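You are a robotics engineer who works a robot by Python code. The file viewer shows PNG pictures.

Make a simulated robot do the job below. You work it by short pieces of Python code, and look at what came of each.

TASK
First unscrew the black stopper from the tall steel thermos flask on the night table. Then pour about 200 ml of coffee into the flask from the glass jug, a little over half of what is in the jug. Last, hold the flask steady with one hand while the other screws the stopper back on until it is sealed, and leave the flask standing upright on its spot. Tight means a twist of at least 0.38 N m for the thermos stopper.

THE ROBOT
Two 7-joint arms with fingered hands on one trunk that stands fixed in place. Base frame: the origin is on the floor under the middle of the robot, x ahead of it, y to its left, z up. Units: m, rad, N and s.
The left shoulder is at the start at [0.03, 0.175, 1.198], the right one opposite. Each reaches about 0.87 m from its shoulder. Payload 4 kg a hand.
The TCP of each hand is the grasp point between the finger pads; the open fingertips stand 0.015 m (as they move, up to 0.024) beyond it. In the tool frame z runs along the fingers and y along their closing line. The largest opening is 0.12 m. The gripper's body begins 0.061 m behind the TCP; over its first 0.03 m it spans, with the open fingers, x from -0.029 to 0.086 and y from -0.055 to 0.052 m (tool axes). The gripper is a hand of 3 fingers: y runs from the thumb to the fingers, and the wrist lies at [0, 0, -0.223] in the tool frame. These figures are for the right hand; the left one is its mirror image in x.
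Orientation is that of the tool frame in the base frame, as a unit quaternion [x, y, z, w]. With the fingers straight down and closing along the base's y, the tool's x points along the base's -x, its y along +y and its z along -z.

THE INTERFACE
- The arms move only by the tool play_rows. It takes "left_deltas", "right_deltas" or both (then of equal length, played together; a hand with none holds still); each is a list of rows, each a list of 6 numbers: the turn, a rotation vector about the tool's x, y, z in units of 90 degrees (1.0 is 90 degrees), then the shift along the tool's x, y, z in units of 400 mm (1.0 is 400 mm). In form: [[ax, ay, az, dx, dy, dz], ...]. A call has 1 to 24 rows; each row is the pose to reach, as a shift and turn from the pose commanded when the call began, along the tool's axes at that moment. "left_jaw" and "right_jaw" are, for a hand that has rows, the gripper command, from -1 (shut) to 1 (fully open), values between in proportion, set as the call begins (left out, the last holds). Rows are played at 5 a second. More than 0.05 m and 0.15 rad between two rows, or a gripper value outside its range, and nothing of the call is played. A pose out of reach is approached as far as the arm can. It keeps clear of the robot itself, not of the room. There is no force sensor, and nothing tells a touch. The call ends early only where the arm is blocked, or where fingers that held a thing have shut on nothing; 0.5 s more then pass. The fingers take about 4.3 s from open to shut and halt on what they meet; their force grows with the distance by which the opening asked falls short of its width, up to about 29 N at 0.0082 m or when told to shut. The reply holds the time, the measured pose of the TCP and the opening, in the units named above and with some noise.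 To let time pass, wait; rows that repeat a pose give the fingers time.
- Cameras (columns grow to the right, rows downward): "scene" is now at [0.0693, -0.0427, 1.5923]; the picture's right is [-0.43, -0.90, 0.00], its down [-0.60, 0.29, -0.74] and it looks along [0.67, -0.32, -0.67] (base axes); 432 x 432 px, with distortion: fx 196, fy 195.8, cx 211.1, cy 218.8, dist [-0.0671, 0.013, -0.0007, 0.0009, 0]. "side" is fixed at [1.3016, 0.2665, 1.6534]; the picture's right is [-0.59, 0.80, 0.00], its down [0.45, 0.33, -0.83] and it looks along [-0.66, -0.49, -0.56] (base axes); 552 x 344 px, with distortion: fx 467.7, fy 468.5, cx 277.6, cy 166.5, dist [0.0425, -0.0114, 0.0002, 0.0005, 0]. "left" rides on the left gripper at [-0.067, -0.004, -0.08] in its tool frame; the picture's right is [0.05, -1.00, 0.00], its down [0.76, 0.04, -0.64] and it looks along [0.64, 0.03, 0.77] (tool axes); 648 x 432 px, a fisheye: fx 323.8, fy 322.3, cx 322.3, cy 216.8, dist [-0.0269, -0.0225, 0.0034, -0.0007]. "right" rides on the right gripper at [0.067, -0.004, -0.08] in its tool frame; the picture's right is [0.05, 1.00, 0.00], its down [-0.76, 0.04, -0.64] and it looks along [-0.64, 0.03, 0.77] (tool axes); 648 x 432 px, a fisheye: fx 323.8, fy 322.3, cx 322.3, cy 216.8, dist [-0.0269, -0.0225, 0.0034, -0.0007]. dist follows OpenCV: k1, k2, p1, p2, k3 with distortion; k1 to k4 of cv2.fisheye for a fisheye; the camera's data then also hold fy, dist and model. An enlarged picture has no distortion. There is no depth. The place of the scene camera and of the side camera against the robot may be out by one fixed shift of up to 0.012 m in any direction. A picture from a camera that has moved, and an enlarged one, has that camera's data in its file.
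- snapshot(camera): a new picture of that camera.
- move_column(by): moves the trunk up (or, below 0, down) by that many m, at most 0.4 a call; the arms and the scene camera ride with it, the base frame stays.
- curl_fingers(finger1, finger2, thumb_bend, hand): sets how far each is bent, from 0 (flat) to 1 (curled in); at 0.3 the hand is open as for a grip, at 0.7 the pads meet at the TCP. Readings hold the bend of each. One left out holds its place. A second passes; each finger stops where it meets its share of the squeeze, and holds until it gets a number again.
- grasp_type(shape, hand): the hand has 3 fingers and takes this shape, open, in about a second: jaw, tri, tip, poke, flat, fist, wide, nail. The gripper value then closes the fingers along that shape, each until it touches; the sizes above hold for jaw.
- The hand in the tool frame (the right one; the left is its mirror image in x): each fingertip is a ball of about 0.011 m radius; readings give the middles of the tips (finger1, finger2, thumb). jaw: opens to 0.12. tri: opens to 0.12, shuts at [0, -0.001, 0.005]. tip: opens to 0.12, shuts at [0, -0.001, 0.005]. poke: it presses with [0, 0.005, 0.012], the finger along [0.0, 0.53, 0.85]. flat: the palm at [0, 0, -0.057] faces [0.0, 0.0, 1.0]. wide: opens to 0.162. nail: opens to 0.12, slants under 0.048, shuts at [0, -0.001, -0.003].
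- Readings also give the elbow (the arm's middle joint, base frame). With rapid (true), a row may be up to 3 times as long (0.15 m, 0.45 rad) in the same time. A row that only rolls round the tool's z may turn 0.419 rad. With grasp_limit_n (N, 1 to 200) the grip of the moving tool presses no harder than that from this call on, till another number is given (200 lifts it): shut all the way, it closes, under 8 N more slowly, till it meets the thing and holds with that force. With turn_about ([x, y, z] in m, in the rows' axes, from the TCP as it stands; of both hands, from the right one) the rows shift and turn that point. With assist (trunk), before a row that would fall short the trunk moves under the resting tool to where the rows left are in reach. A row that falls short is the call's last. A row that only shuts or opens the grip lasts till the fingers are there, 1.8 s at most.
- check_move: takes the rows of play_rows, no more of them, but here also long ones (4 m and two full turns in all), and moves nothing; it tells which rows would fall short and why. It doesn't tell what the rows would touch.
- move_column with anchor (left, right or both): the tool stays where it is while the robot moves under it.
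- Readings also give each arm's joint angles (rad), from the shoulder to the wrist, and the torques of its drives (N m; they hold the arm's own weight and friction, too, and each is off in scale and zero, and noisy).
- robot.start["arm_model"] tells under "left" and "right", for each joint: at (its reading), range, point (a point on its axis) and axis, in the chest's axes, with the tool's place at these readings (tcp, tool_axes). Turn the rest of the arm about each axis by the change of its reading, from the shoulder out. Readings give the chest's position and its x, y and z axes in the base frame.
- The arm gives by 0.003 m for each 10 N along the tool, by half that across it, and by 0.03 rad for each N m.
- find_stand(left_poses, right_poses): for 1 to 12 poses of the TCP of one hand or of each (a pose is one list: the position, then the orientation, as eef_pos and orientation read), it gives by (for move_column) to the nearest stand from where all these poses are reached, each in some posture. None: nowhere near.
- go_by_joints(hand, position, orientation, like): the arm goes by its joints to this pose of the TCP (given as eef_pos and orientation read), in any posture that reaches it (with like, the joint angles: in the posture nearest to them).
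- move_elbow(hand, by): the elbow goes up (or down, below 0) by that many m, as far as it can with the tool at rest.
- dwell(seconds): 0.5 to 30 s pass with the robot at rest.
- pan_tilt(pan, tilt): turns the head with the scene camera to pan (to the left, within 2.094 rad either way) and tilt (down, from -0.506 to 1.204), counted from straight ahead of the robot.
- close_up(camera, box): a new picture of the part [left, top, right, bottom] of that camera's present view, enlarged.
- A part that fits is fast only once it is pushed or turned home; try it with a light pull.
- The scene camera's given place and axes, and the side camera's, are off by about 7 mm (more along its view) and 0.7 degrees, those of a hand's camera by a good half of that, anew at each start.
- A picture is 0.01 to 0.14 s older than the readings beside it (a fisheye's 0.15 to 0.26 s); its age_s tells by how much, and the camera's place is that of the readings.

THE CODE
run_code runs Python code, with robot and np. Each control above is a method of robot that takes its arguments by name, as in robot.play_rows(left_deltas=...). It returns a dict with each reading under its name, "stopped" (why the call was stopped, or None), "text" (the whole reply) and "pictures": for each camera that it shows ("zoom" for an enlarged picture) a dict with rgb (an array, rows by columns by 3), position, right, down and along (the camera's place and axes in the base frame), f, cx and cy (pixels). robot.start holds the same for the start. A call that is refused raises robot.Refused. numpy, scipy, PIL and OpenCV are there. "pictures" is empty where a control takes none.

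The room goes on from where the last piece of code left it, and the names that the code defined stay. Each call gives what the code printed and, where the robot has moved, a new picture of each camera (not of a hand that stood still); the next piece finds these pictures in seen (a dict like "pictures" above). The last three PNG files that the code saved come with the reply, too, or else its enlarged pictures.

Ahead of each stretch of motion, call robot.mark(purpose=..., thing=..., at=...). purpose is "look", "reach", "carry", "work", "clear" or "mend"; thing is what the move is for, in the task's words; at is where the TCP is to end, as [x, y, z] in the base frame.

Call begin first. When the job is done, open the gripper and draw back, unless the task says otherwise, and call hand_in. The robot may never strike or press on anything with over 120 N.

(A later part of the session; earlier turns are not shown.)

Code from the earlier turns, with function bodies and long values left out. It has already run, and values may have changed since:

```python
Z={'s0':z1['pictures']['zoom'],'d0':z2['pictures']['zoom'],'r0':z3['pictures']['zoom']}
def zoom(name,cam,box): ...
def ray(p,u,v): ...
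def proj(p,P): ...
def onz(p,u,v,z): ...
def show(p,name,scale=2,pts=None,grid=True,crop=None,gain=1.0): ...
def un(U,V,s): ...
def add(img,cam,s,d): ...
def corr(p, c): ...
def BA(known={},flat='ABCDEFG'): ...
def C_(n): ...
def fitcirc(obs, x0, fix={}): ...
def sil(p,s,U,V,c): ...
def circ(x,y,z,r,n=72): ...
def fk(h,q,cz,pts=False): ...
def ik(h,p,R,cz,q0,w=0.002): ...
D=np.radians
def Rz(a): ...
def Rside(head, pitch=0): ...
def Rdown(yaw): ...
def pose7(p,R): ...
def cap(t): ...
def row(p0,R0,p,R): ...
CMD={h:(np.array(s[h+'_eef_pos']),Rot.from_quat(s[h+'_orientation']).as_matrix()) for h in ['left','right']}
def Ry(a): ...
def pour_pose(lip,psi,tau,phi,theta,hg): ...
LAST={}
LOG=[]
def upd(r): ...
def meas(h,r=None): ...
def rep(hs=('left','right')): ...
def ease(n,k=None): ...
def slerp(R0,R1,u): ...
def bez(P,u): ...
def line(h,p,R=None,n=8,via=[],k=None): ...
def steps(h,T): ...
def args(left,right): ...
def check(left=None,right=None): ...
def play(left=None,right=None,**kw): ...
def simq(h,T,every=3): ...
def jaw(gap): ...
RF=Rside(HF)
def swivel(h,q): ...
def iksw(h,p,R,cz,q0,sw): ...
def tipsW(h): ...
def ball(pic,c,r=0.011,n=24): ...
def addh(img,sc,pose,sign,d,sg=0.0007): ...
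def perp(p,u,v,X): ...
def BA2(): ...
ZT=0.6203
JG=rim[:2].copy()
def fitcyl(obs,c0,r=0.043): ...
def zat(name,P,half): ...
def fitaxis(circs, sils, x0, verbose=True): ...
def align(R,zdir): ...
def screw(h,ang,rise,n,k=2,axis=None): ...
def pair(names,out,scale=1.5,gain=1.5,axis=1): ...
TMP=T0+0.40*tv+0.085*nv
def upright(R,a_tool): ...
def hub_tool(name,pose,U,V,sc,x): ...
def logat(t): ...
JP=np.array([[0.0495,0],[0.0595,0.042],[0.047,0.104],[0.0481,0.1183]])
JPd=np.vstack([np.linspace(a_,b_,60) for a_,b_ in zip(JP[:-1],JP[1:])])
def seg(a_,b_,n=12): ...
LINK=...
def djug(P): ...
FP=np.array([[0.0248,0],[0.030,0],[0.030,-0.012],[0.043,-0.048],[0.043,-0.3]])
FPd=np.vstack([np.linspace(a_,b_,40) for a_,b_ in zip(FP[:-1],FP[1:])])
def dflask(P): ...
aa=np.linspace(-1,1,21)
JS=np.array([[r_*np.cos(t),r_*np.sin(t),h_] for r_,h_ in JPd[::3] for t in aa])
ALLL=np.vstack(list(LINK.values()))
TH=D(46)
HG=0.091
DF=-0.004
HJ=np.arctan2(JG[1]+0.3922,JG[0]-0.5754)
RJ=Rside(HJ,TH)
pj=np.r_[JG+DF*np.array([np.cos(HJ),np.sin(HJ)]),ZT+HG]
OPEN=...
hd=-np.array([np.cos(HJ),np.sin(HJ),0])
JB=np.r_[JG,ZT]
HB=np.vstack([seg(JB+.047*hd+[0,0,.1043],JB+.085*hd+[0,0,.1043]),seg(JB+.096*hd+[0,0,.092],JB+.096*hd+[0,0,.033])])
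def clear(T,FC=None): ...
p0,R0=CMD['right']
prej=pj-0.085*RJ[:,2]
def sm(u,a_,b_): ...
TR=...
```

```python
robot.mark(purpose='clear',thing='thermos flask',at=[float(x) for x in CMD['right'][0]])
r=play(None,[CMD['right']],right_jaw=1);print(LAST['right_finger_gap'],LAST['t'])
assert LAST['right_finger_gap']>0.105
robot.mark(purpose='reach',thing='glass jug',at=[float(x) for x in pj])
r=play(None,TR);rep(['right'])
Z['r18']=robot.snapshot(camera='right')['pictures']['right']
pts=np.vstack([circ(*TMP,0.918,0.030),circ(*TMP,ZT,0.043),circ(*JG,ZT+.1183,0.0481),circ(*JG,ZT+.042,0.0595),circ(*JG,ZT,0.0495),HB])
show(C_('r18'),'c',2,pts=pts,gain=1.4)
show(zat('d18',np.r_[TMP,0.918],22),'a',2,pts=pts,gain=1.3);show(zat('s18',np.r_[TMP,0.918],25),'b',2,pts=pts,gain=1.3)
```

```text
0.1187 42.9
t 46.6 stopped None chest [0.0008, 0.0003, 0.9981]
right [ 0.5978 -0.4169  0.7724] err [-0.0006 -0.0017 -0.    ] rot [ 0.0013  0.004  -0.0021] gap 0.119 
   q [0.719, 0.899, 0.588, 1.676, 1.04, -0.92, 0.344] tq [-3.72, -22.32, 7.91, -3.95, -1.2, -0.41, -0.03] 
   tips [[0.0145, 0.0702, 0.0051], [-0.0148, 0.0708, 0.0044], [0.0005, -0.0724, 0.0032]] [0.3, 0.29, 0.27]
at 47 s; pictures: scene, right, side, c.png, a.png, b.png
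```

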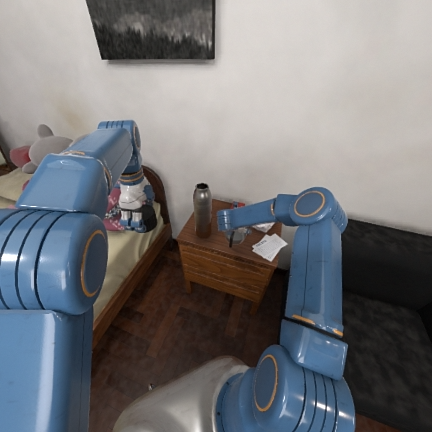

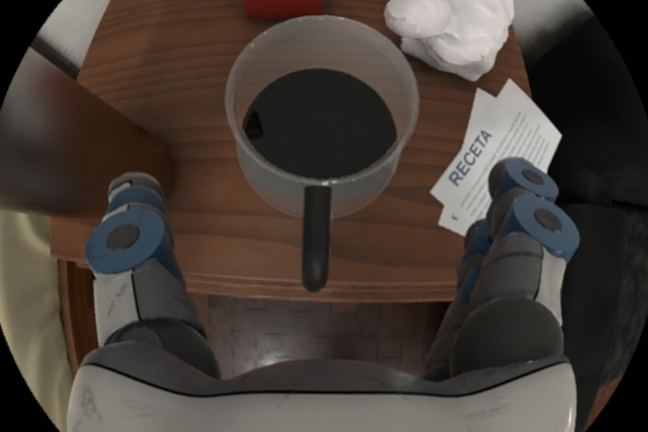

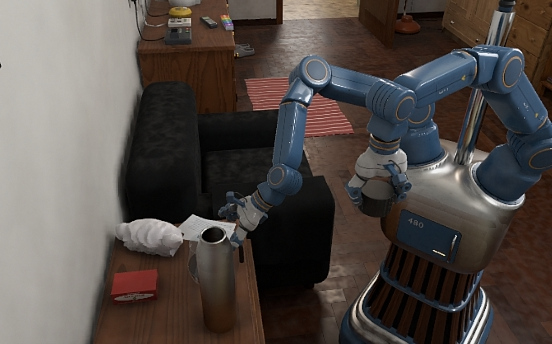

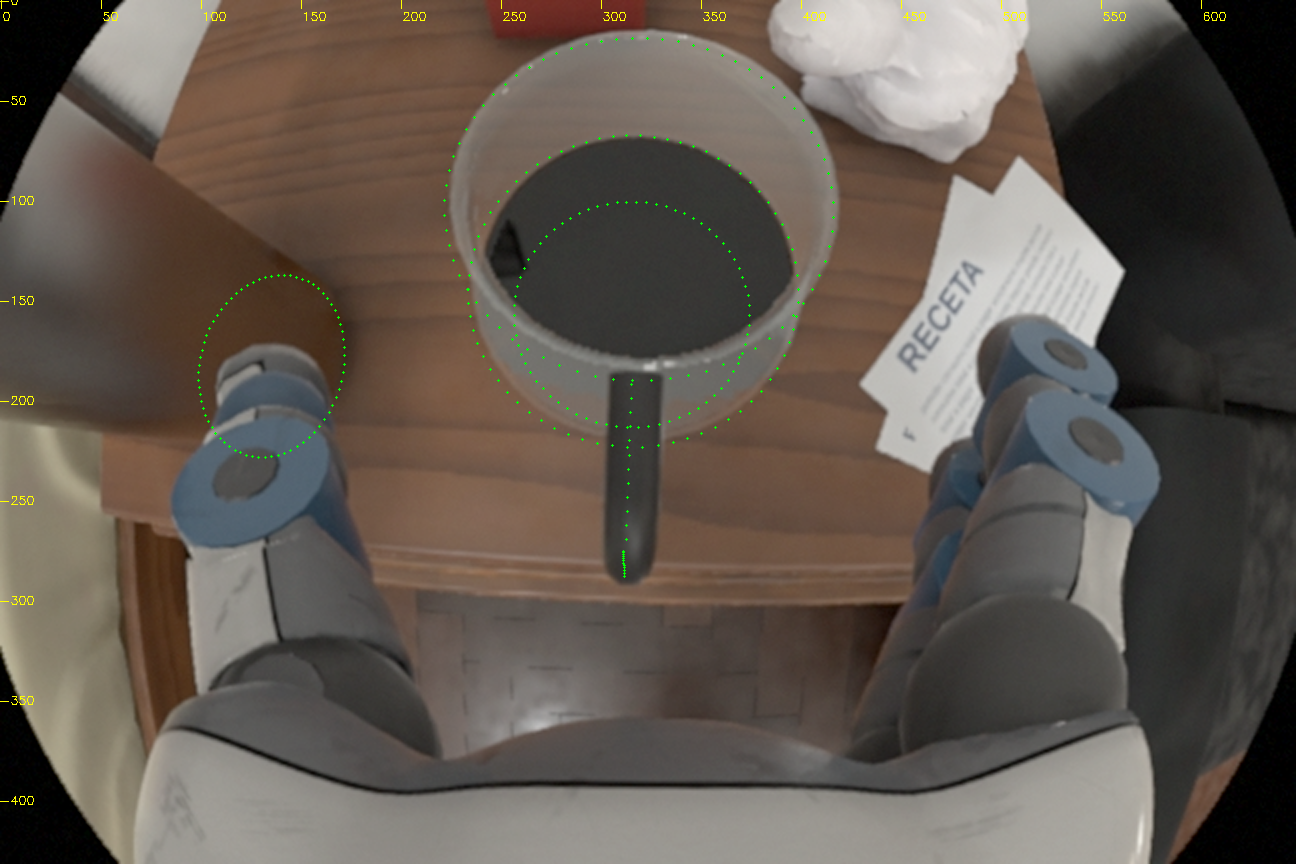

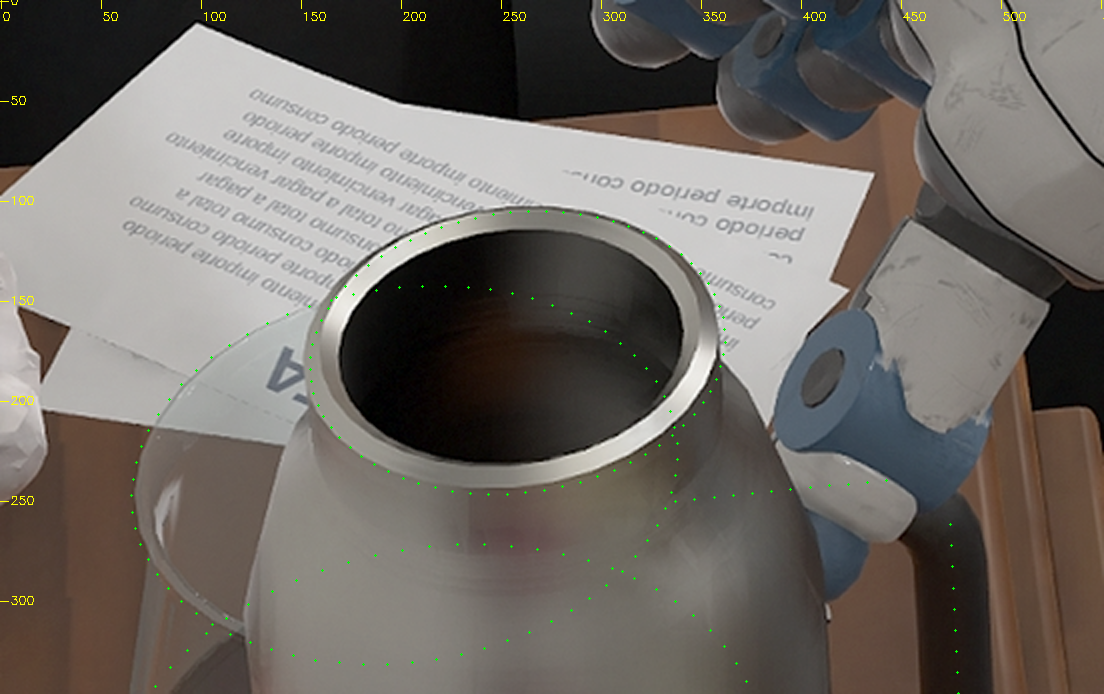

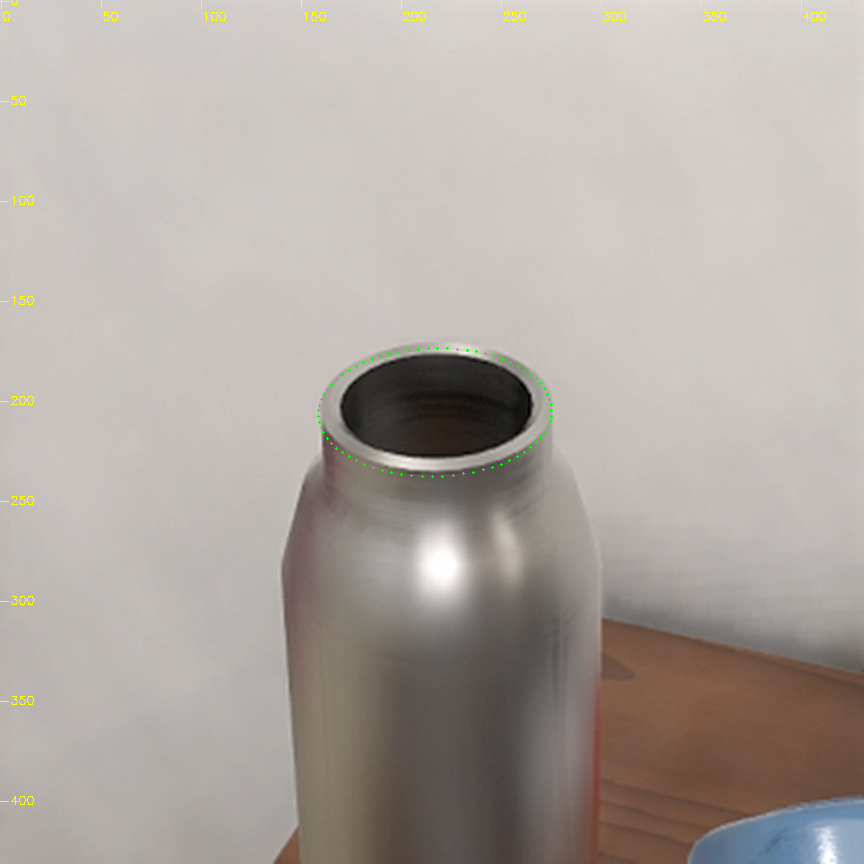

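```python
mi,e=fitcirc([(C_('d18'),2,[(339,360),(685,335),(530,229),(495,463)]),(C_('s18'),2,[(341,405),(533,405),(438,354),(436,458)])],[.743,-.322,.918,.0248]);print(mi,e)
MOUTH=mi[:3].copy()
zoom('r19','right',[212,5,432,225]);show(Z['r19'],'a',2,gain=1.5)
Z['l19']=robot.snapshot(camera='left')['pictures']['left']
zoom('l20','left',[465,150,555,240]);show(Z['l20'],'b',1.5,gain=1.2)
```

```text
[ 0.744  -0.3229  0.9191  0.0247] 0.00039172984934597935
at 47 s; pictures: a.png, b.png
```

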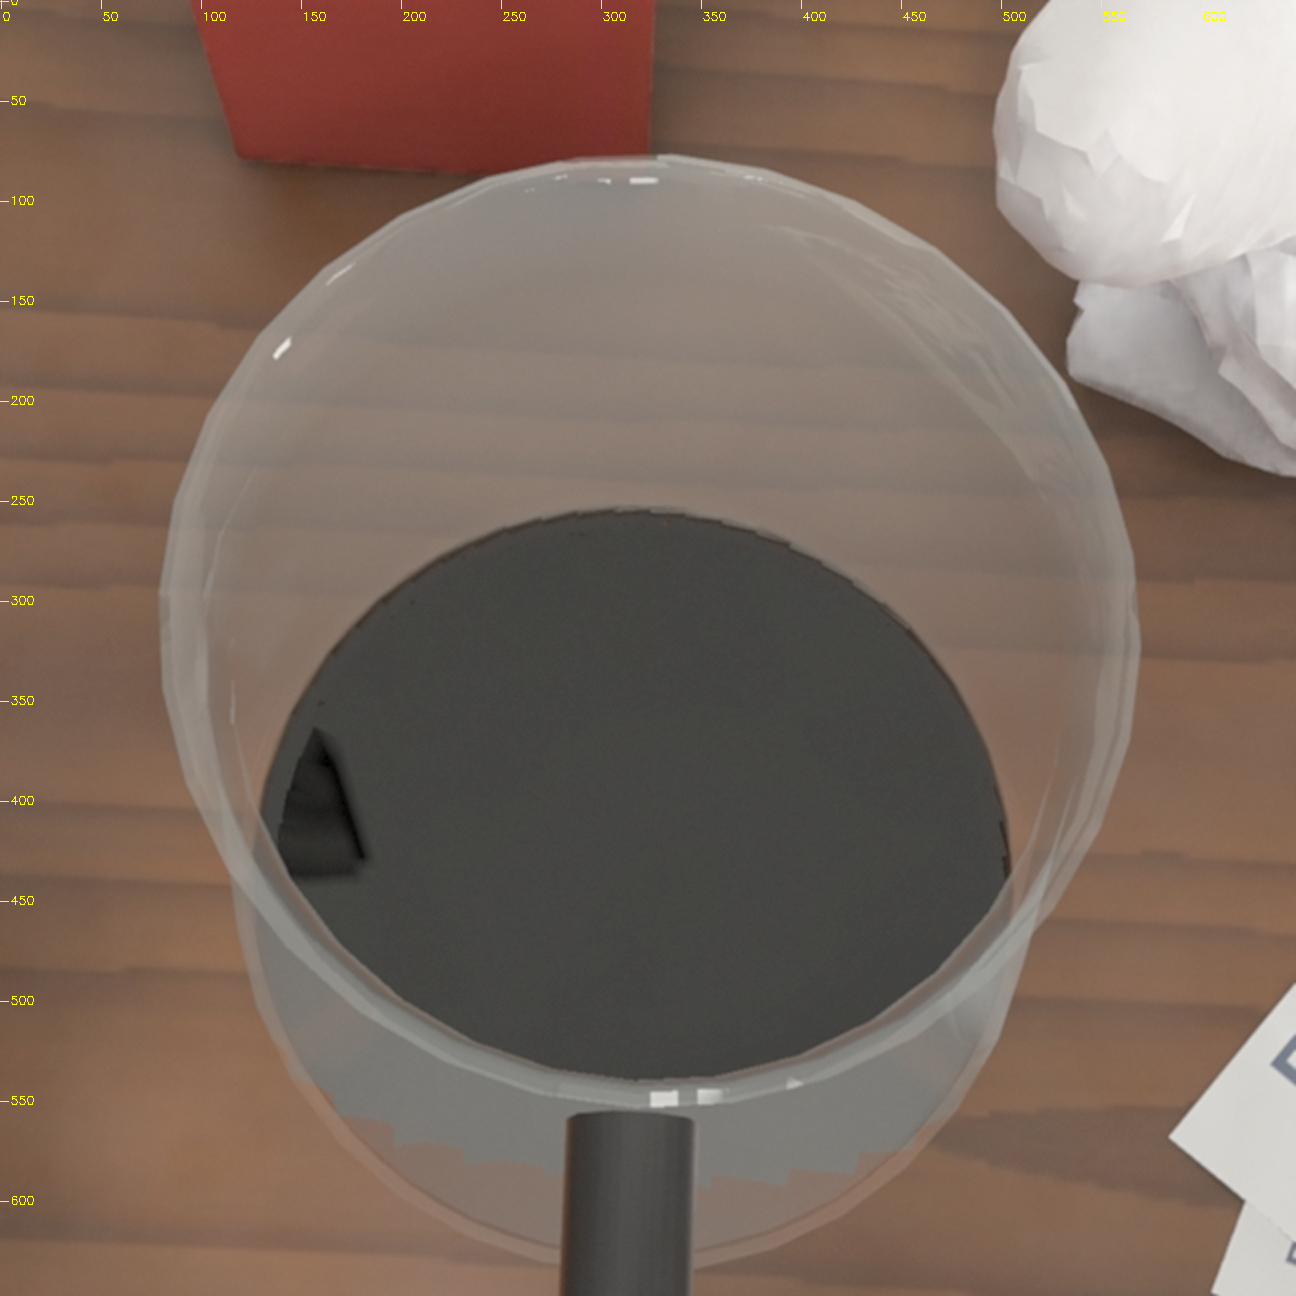

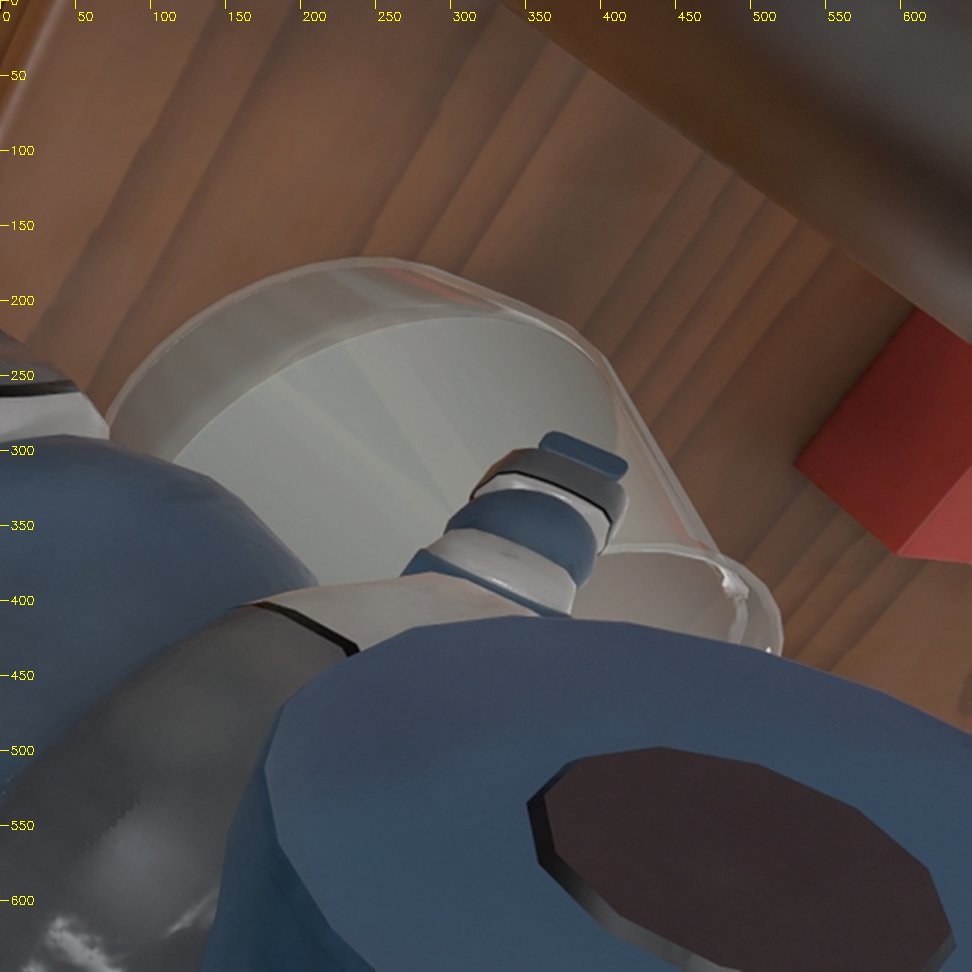

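```python
ro,e=fitcirc([(C_('r19'),2,[(159,620),(1141,640),(660,153),(640,1109),(260,334),(1005,305),(265,915),(1030,930)])],[.643,-.46,.7386,.048],{2:0.7386});print('rim outer',ro,e)
ri,e=fitcirc([(C_('r19'),2,[(640,1080),(262,815),(1010,877),(400,1000),(870,1020),(645,181),(283,350)])],[.643,-.46,.7386,.048],{2:0.7386});print('rim inner',ri,e)
COF0=[(640,508),(262,805),(1008,850),(385,598),(900,620),(500,535),(790,542)]
print('coffee',fitcirc([(C_('r19'),2,COF0)],[*ro[:2],.66,.057],{0:ro[0],1:ro[1]}))
for z in [0.658,0.662,0.666]: print(z,fitcirc([(C_('r19'),2,COF0)],[*ro[:2],.66,.057],{2:z}),fitcirc([(C_('r19'),2,[(232,880),(1028,945),(300,1085),(950,1115),(555,1266),(700,1268)])],[*ro[:2],.66,.057],{2:z}))
print('coffee multi',fitcirc([(C_('s1'),2,[(425,260),(307,290),(598,334)]),(C_('r1'),1.5,[(455,680),(205,562),(622,615)]),(C_('d1'),2,[(420,158),(300,198),(530,173)]),(C_('l2'),2,[(715,400),(694,335),(615,631)]),(C_('r5'),1.5,[(480,627),(305,582)]),(C_('r19'),2,COF0)],[.65,-.45,.67,.05]))
JG=0.5*(JG+ro[:2]);JB=np.r_[JG,ZT]
pj=np.r_[JG+DF*np.array([np.cos(HJ),np.sin(HJ)]),ZT+HG]
TR=line('right',pj,RJ,9,k=3);check(None,TR)
robot.mark(purpose='reach',thing='glass jug',at=[float(x) for x in pj])
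r=play(None,TR);rep(['right'])
Z['r21']=robot.snapshot(camera='right')['pictures']['right']
pts=np.vstack([circ(*JG,ZT+.1183,0.0481),circ(*JG,ZT+.042,0.0595)])
show(C_('r21'),'a',2,pts=pts,gain=1.4)
show(zat('s21',np.r_[JG,0.70],25),'b',2,gain=1.3);show(zat('l21',np.r_[JG,0.70],50),'c',1.5,gain=1.3)
```

```text
rim outer [ 0.6438 -0.4629  0.7386  0.0483] 0.0004187078151011228
rim inner [ 0.6441 -0.4628  0.7386  0.0448] 0.001807393289305112
coffee (array([ 0.6438, -0.4629,  0.6607,  0.0567]), np.float64(0.0006747185391886221))
0.658 (array([ 0.6441, -0.4638,  0.658 ,  0.0574]), np.float64(0.0005263225231868229)) (array([ 0.6441, -0.4637,  0.658 ,  0.0607]), np.float64(0.0006027156412284213))
0.662 (array([ 0.6432, -0.4628,  0.662 ,  0.0564]), np.float64(0.0005168957783636199)) (array([ 0.6432, -0.4627,  0.662 ,  0.0596]), np.float64(0.0005919217019864989))
0.666 (array([ 0.6423, -0.4618,  0.666 ,  0.0554]), np.float64(0.000507469613737016)) (array([ 0.6423, -0.4618,  0.666 ,  0.0585]), np.float64(0.0005811262712645884))
coffee multi (array([ 0.6433, -0.4612,  0.6588,  0.0579]), np.float64(0.0023041983611317846))
right steps (np.float64(0.0143), 0.0)
every row is in reach
right fingertips at the last pose, as now bent (base frame): [[0.601, -0.518, 0.718], [0.585, -0.503, 0.697], [0.693, -0.409, 0.709]]
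t 48.7 stopped None chest [0.0006, 0.0007, 0.9984]
right [ 0.6408 -0.4571  0.7127] err [0.0003 0.0015 0.0014] rot [ 0.0019 -0.0003  0.0032] gap 0.119 
   q [0.709, 1.112, 0.545, 1.351, 1.018, -0.803, 0.216] tq [-1.87, -23.38, 4.66, -5.09, -0.83, -1.19, -0.12] 
   tips [[0.0145, 0.0702, 0.0051], [-0.0148, 0.0708, 0.0044], [0.0005, -0.0724, 0.0032]] [0.3, 0.29, 0.26]
at 49 s; pictures: scene, right, side, a.png, b.png, c.png
```

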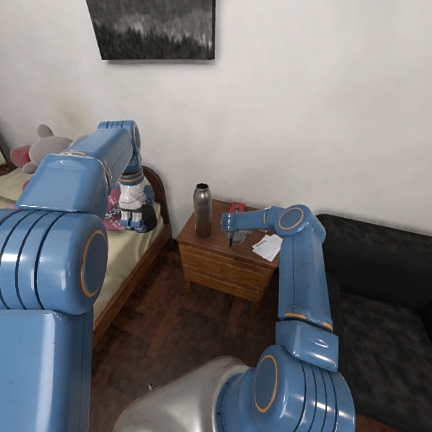

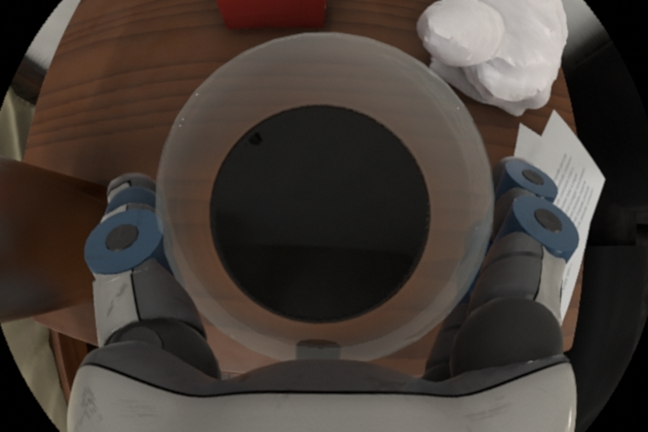

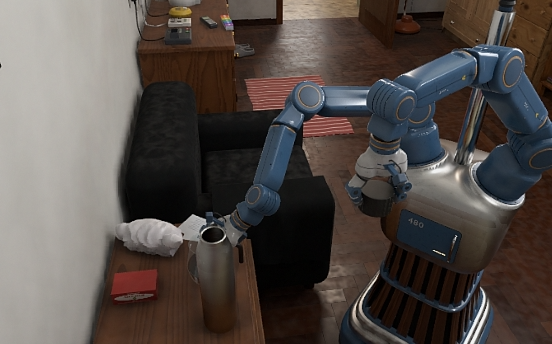

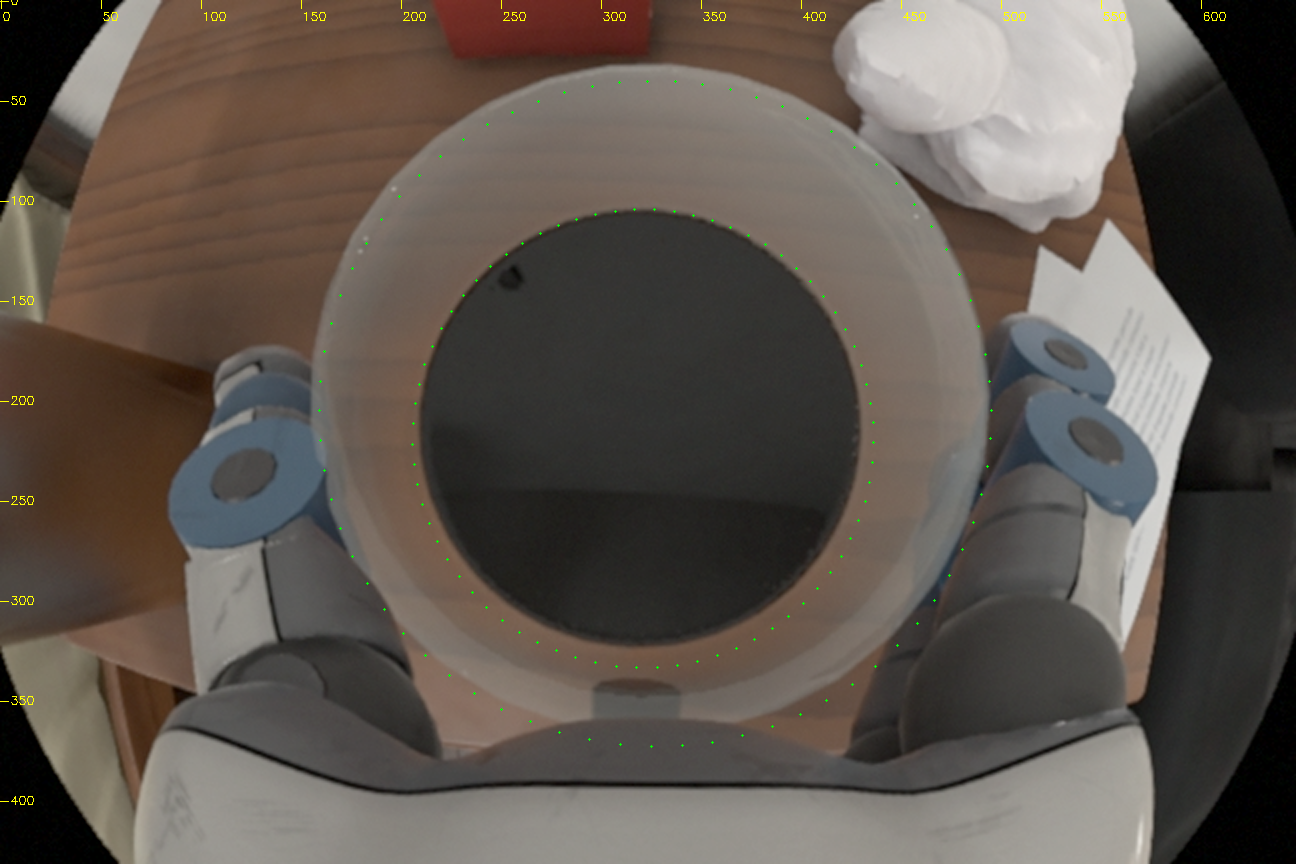

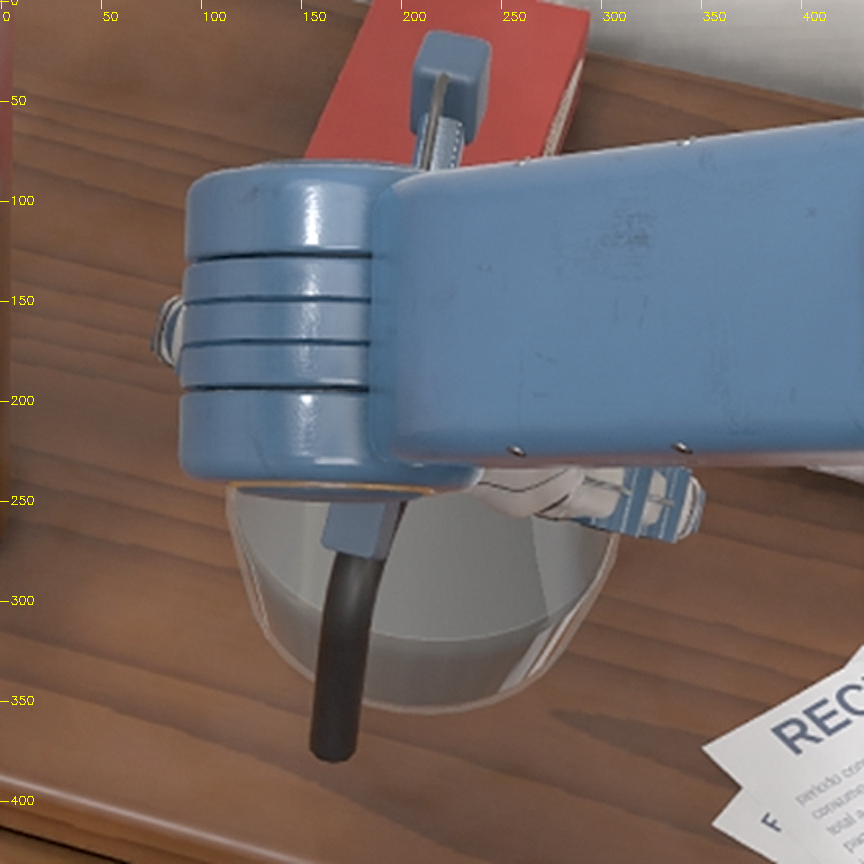

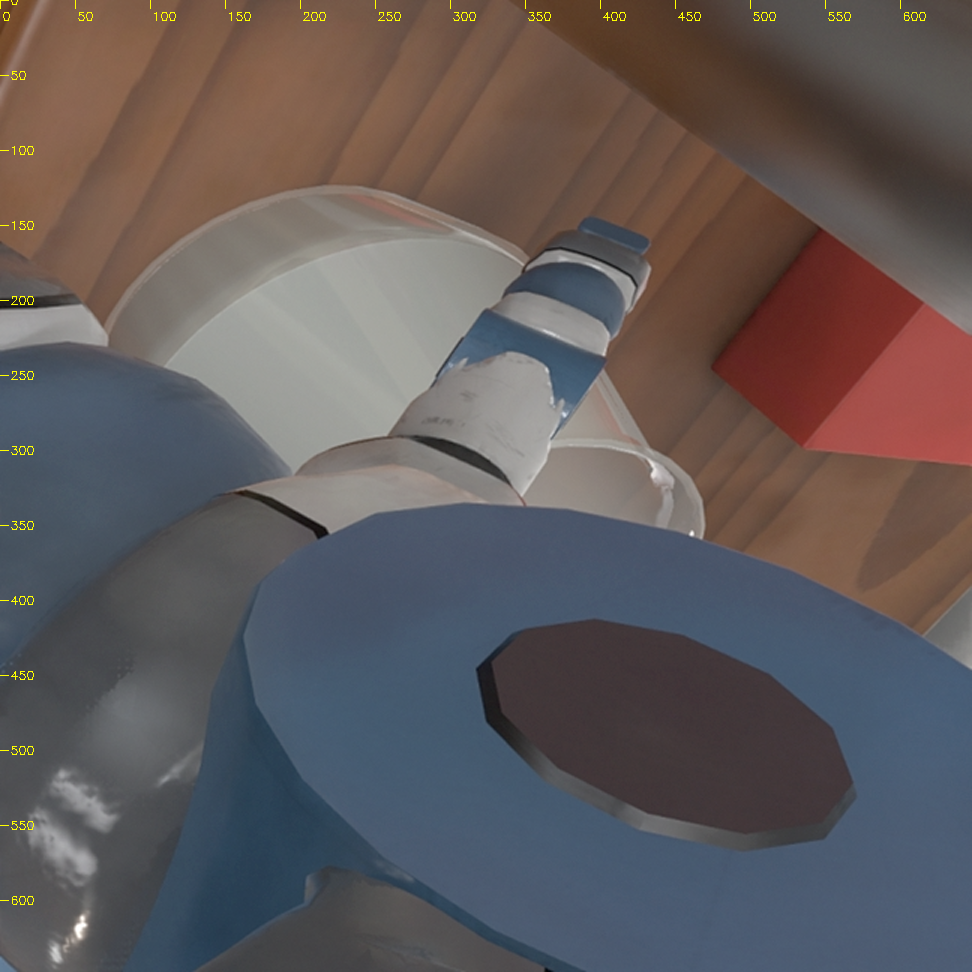

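```python
r=play(None,[CMD['right']],right_jaw=-1);rep(['right'])
Z['r22']=robot.snapshot(camera='right')['pictures']['right'];M22=meas('right')
show(C_('r22'),'a',2,pts=pts,gain=1.4)
show(zat('s22',np.r_[JG,0.70],25),'b',2,gain=1.3);show(zat('l22',np.r_[JG,0.70],50),'c',1.5,gain=1.3)
```

```text
t 50.6 stopped None chest [-0.0007, 0.0008, 0.9984]
right [ 0.6406 -0.4576  0.7126] err [0.0001 0.001  0.0013] rot [-0.0008  0.0028  0.0016] gap 0.1084 
   q [0.707, 1.114, 0.543, 1.349, 1.018, -0.806, 0.216] tq [-2.65, -22.63, 5.26, -4.13, -0.66, -0.49, -0.06] 
   tips [[0.0156, 0.057, 0.0047], [-0.0146, 0.0615, 0.0052], [0.0006, -0.0676, 0.005]] [0.39, 0.36, 0.31]
at 51 s; pictures: scene, right, side, a.png, b.png, c.png
```

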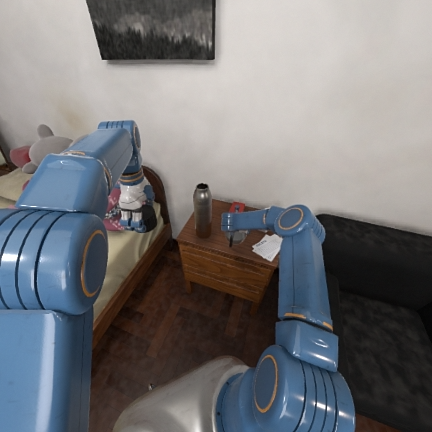

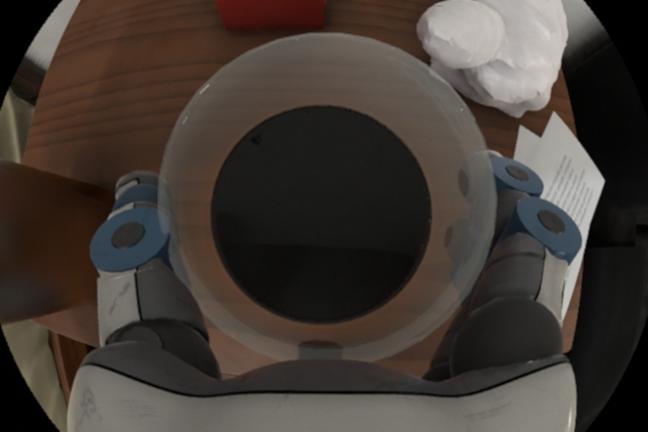

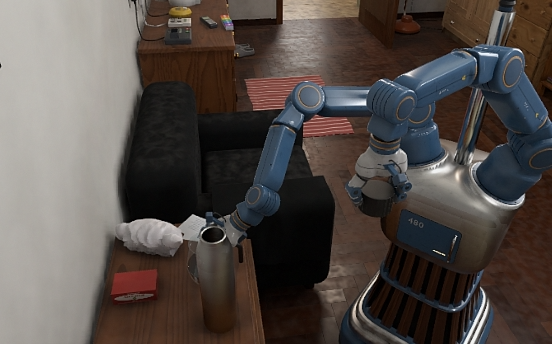

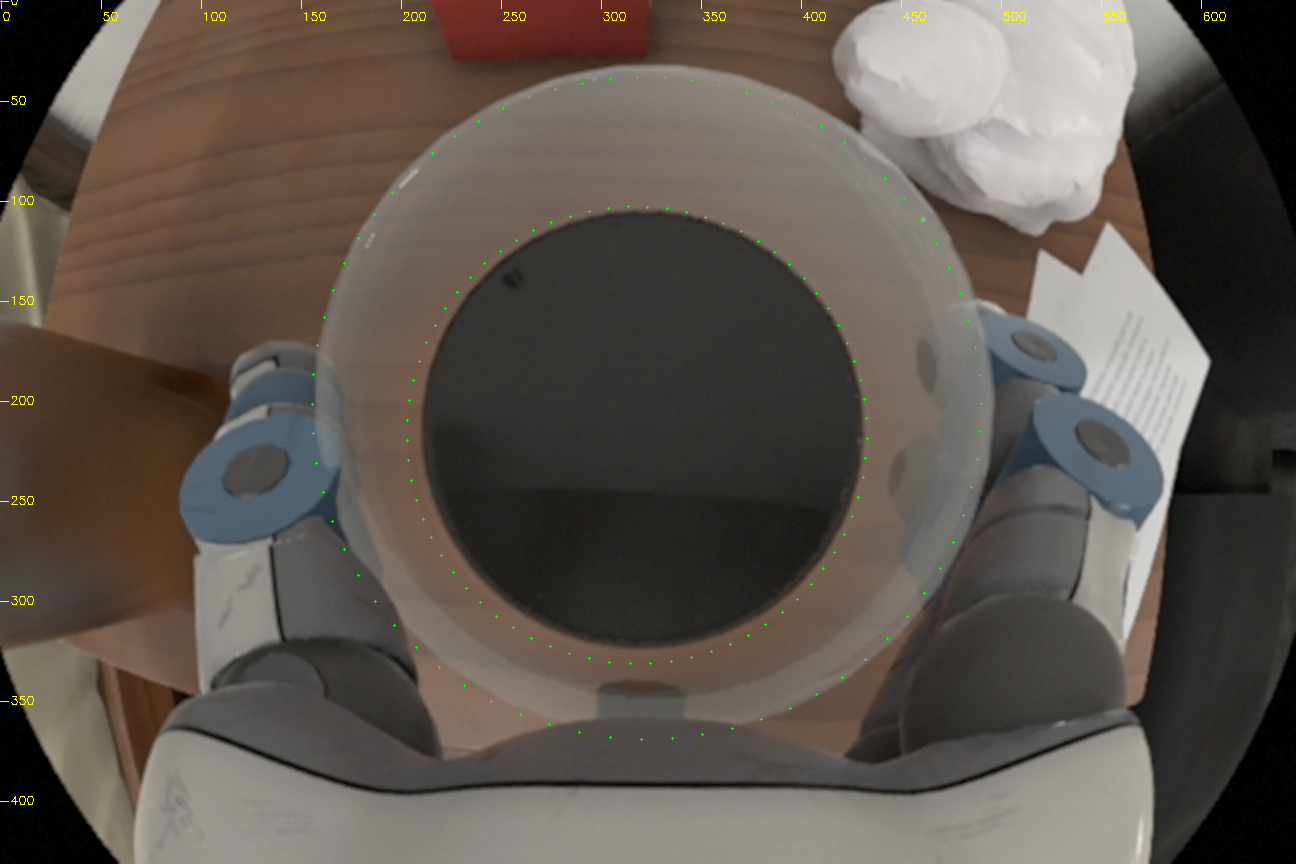

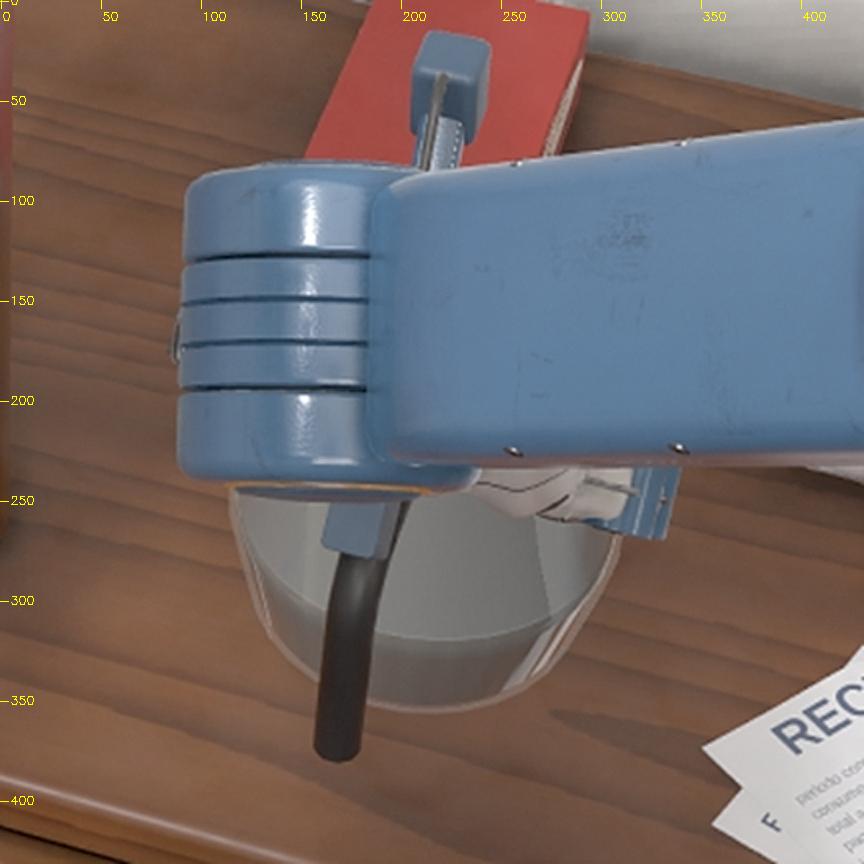

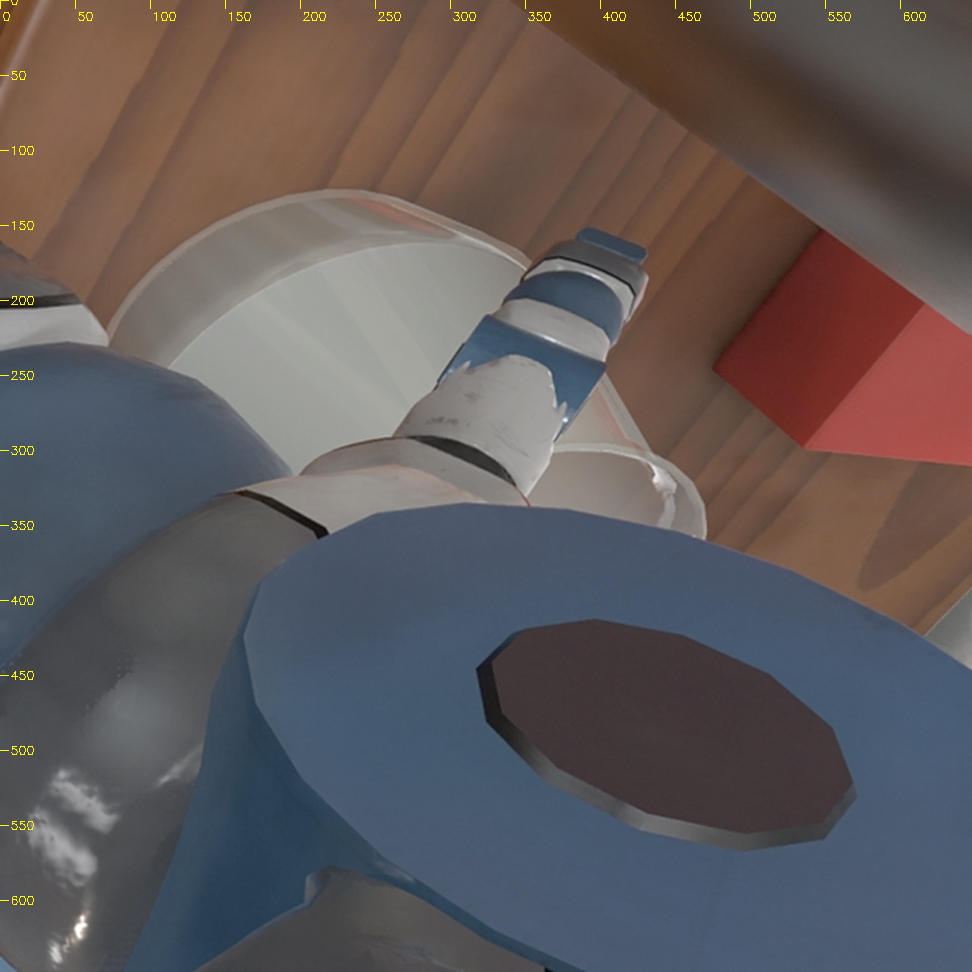

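```python
zoom('r23','right',[85,155,225,295]);show(Z['r23'],'a',1.5,gain=1.6)
zoom('r24','right',[430,140,590,300]);show(Z['r24'],'b',1.5,gain=1.6)
show(zat('d23',np.r_[JG,0.72],25),'c',2,gain=1.3)
print([hub_tool('r22',M22,U,V,2,x) for (U,V),x in zip([(255,470),(1102,443),(1034,345)],[.0128,.0267,.026])])
RIM22=[(316,390),(994,400),(655,64),(410,166),(900,170),(420,630),(880,650)]
print(fitcirc([(C_('r22'),2,RIM22)],[.643,-.46,.7386,.048],{3:0.0482}))
```

```text
[array([ 0.0128, -0.0552, -0.0268]), array([ 0.0267,  0.0616, -0.0302]), array([ 0.026 ,  0.0635, -0.0044])]
(array([ 0.6436, -0.4639,  0.7398,  0.0482]), np.float64(0.0004448752193204966))
at 51 s; pictures: a.png, b.png, c.png
```

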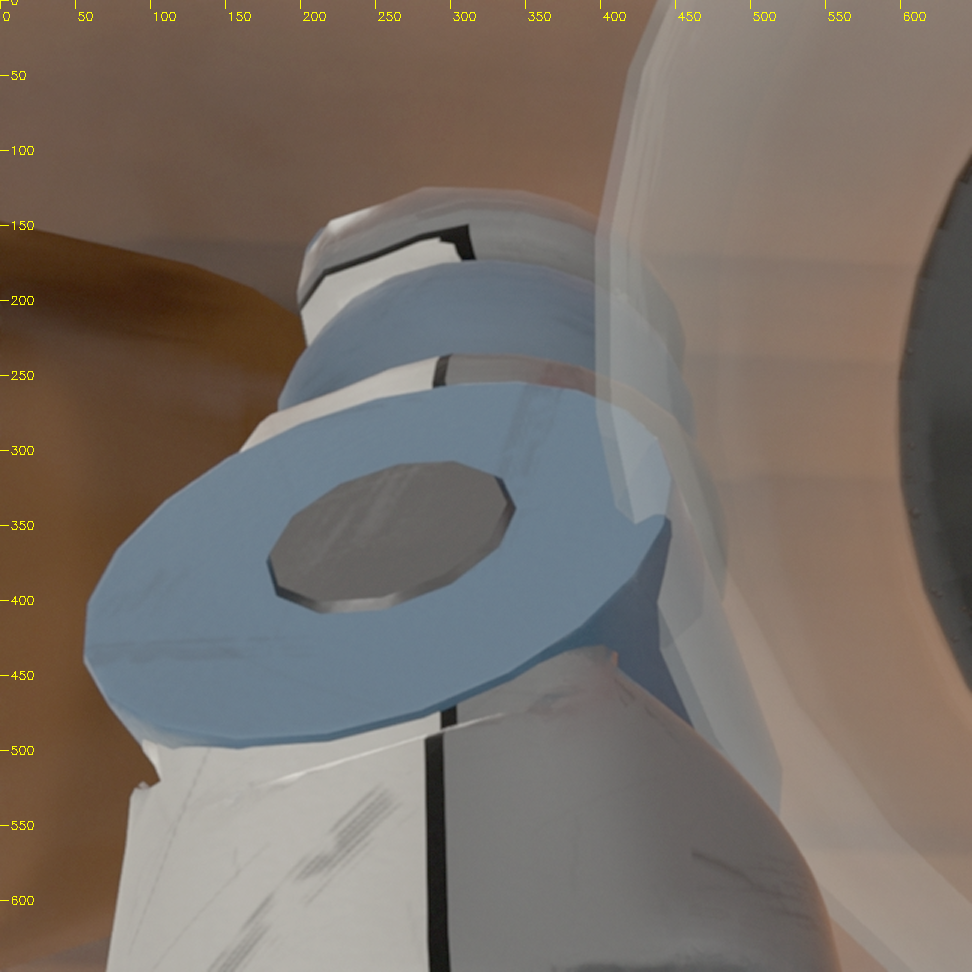

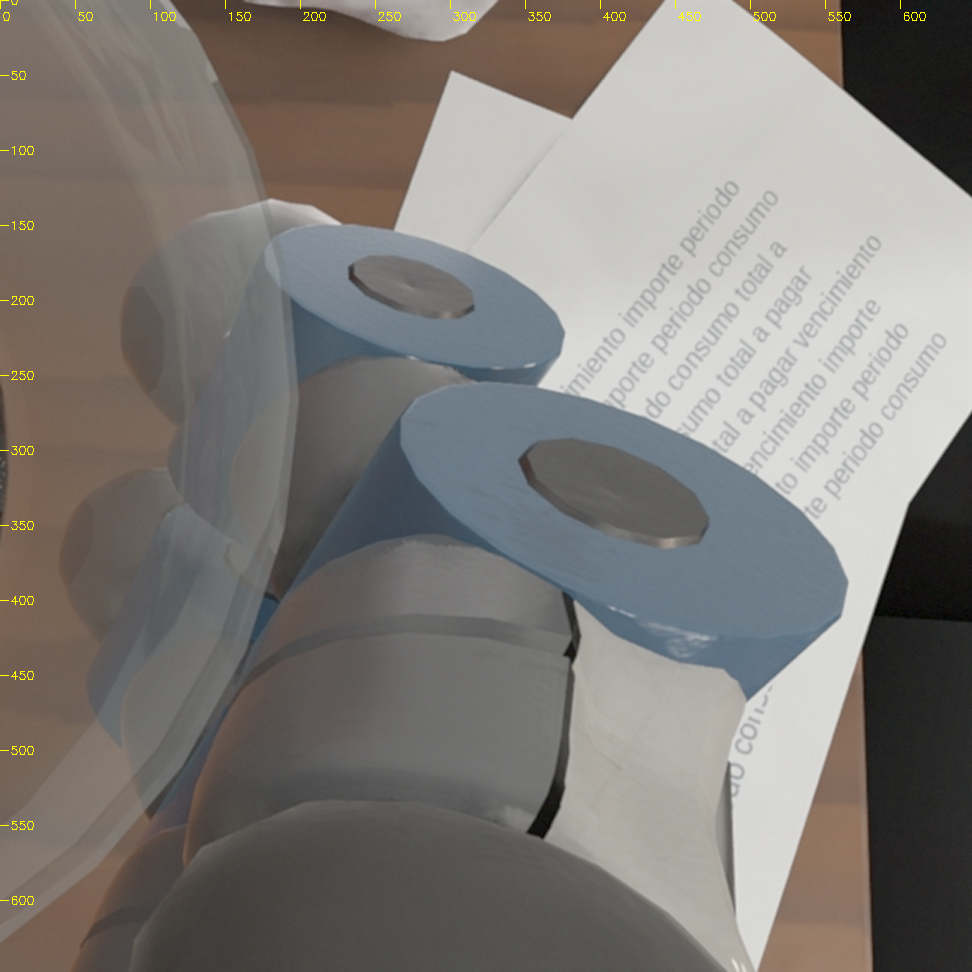

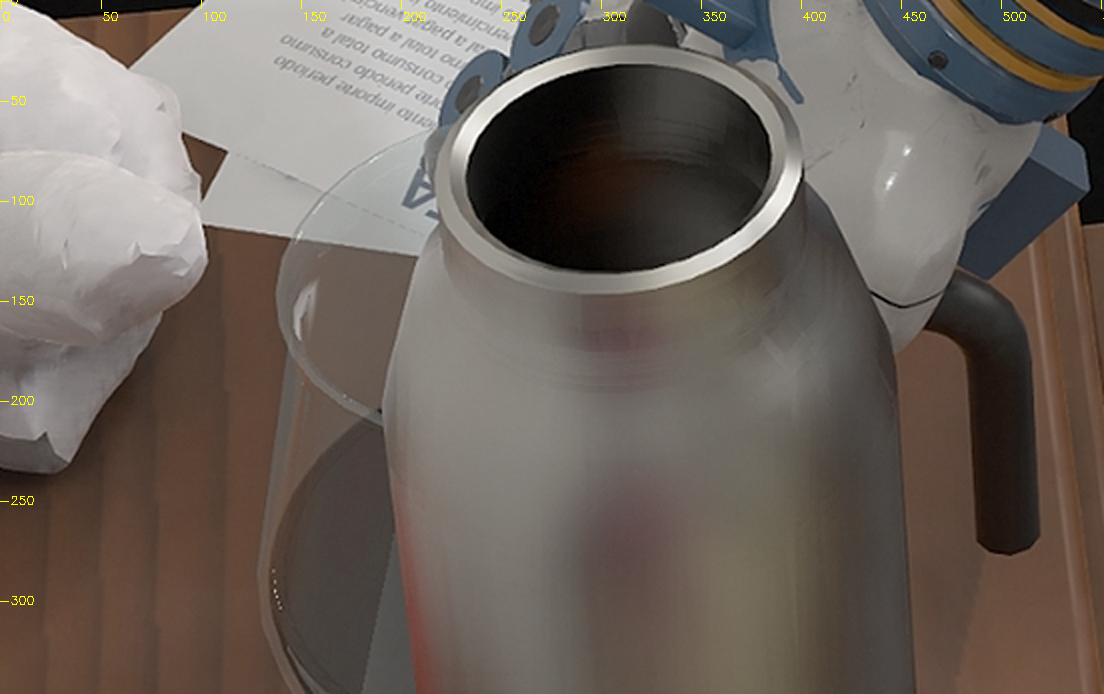

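```python
robot.mark(purpose='mend',thing='glass jug',at=[float(x) for x in pj])
r=play(None,[CMD['right']],right_jaw=jaw(0.112));rep(['right'])
Z['r25']=robot.snapshot(camera='right')['pictures']['right']
show(C_('r25'),'a',2,gain=1.4)
zoom('r23','right',[85,155,225,295]);show(Z['r23'],'b',1.2,gain=1.6)
```

```text
t 51.3 stopped None chest [-0.0005, 0.0009, 0.9984]
right [ 0.641  -0.4571  0.7124] err [0.0005 0.0015 0.0011] rot [0.0002 0.0004 0.0025] gap 0.1106 
   q [0.707, 1.114, 0.545, 1.349, 1.018, -0.805, 0.215] tq [-2.48, -22.43, 4.76, -4.9, -0.53, -1.2, -0.14] 
   tips [[0.0157, 0.0594, 0.0044], [-0.0147, 0.0613, 0.0046], [0.0004, -0.0701, 0.004]] [0.38, 0.35, 0.3]
at 51 s; pictures: scene, side, a.png, b.png
```

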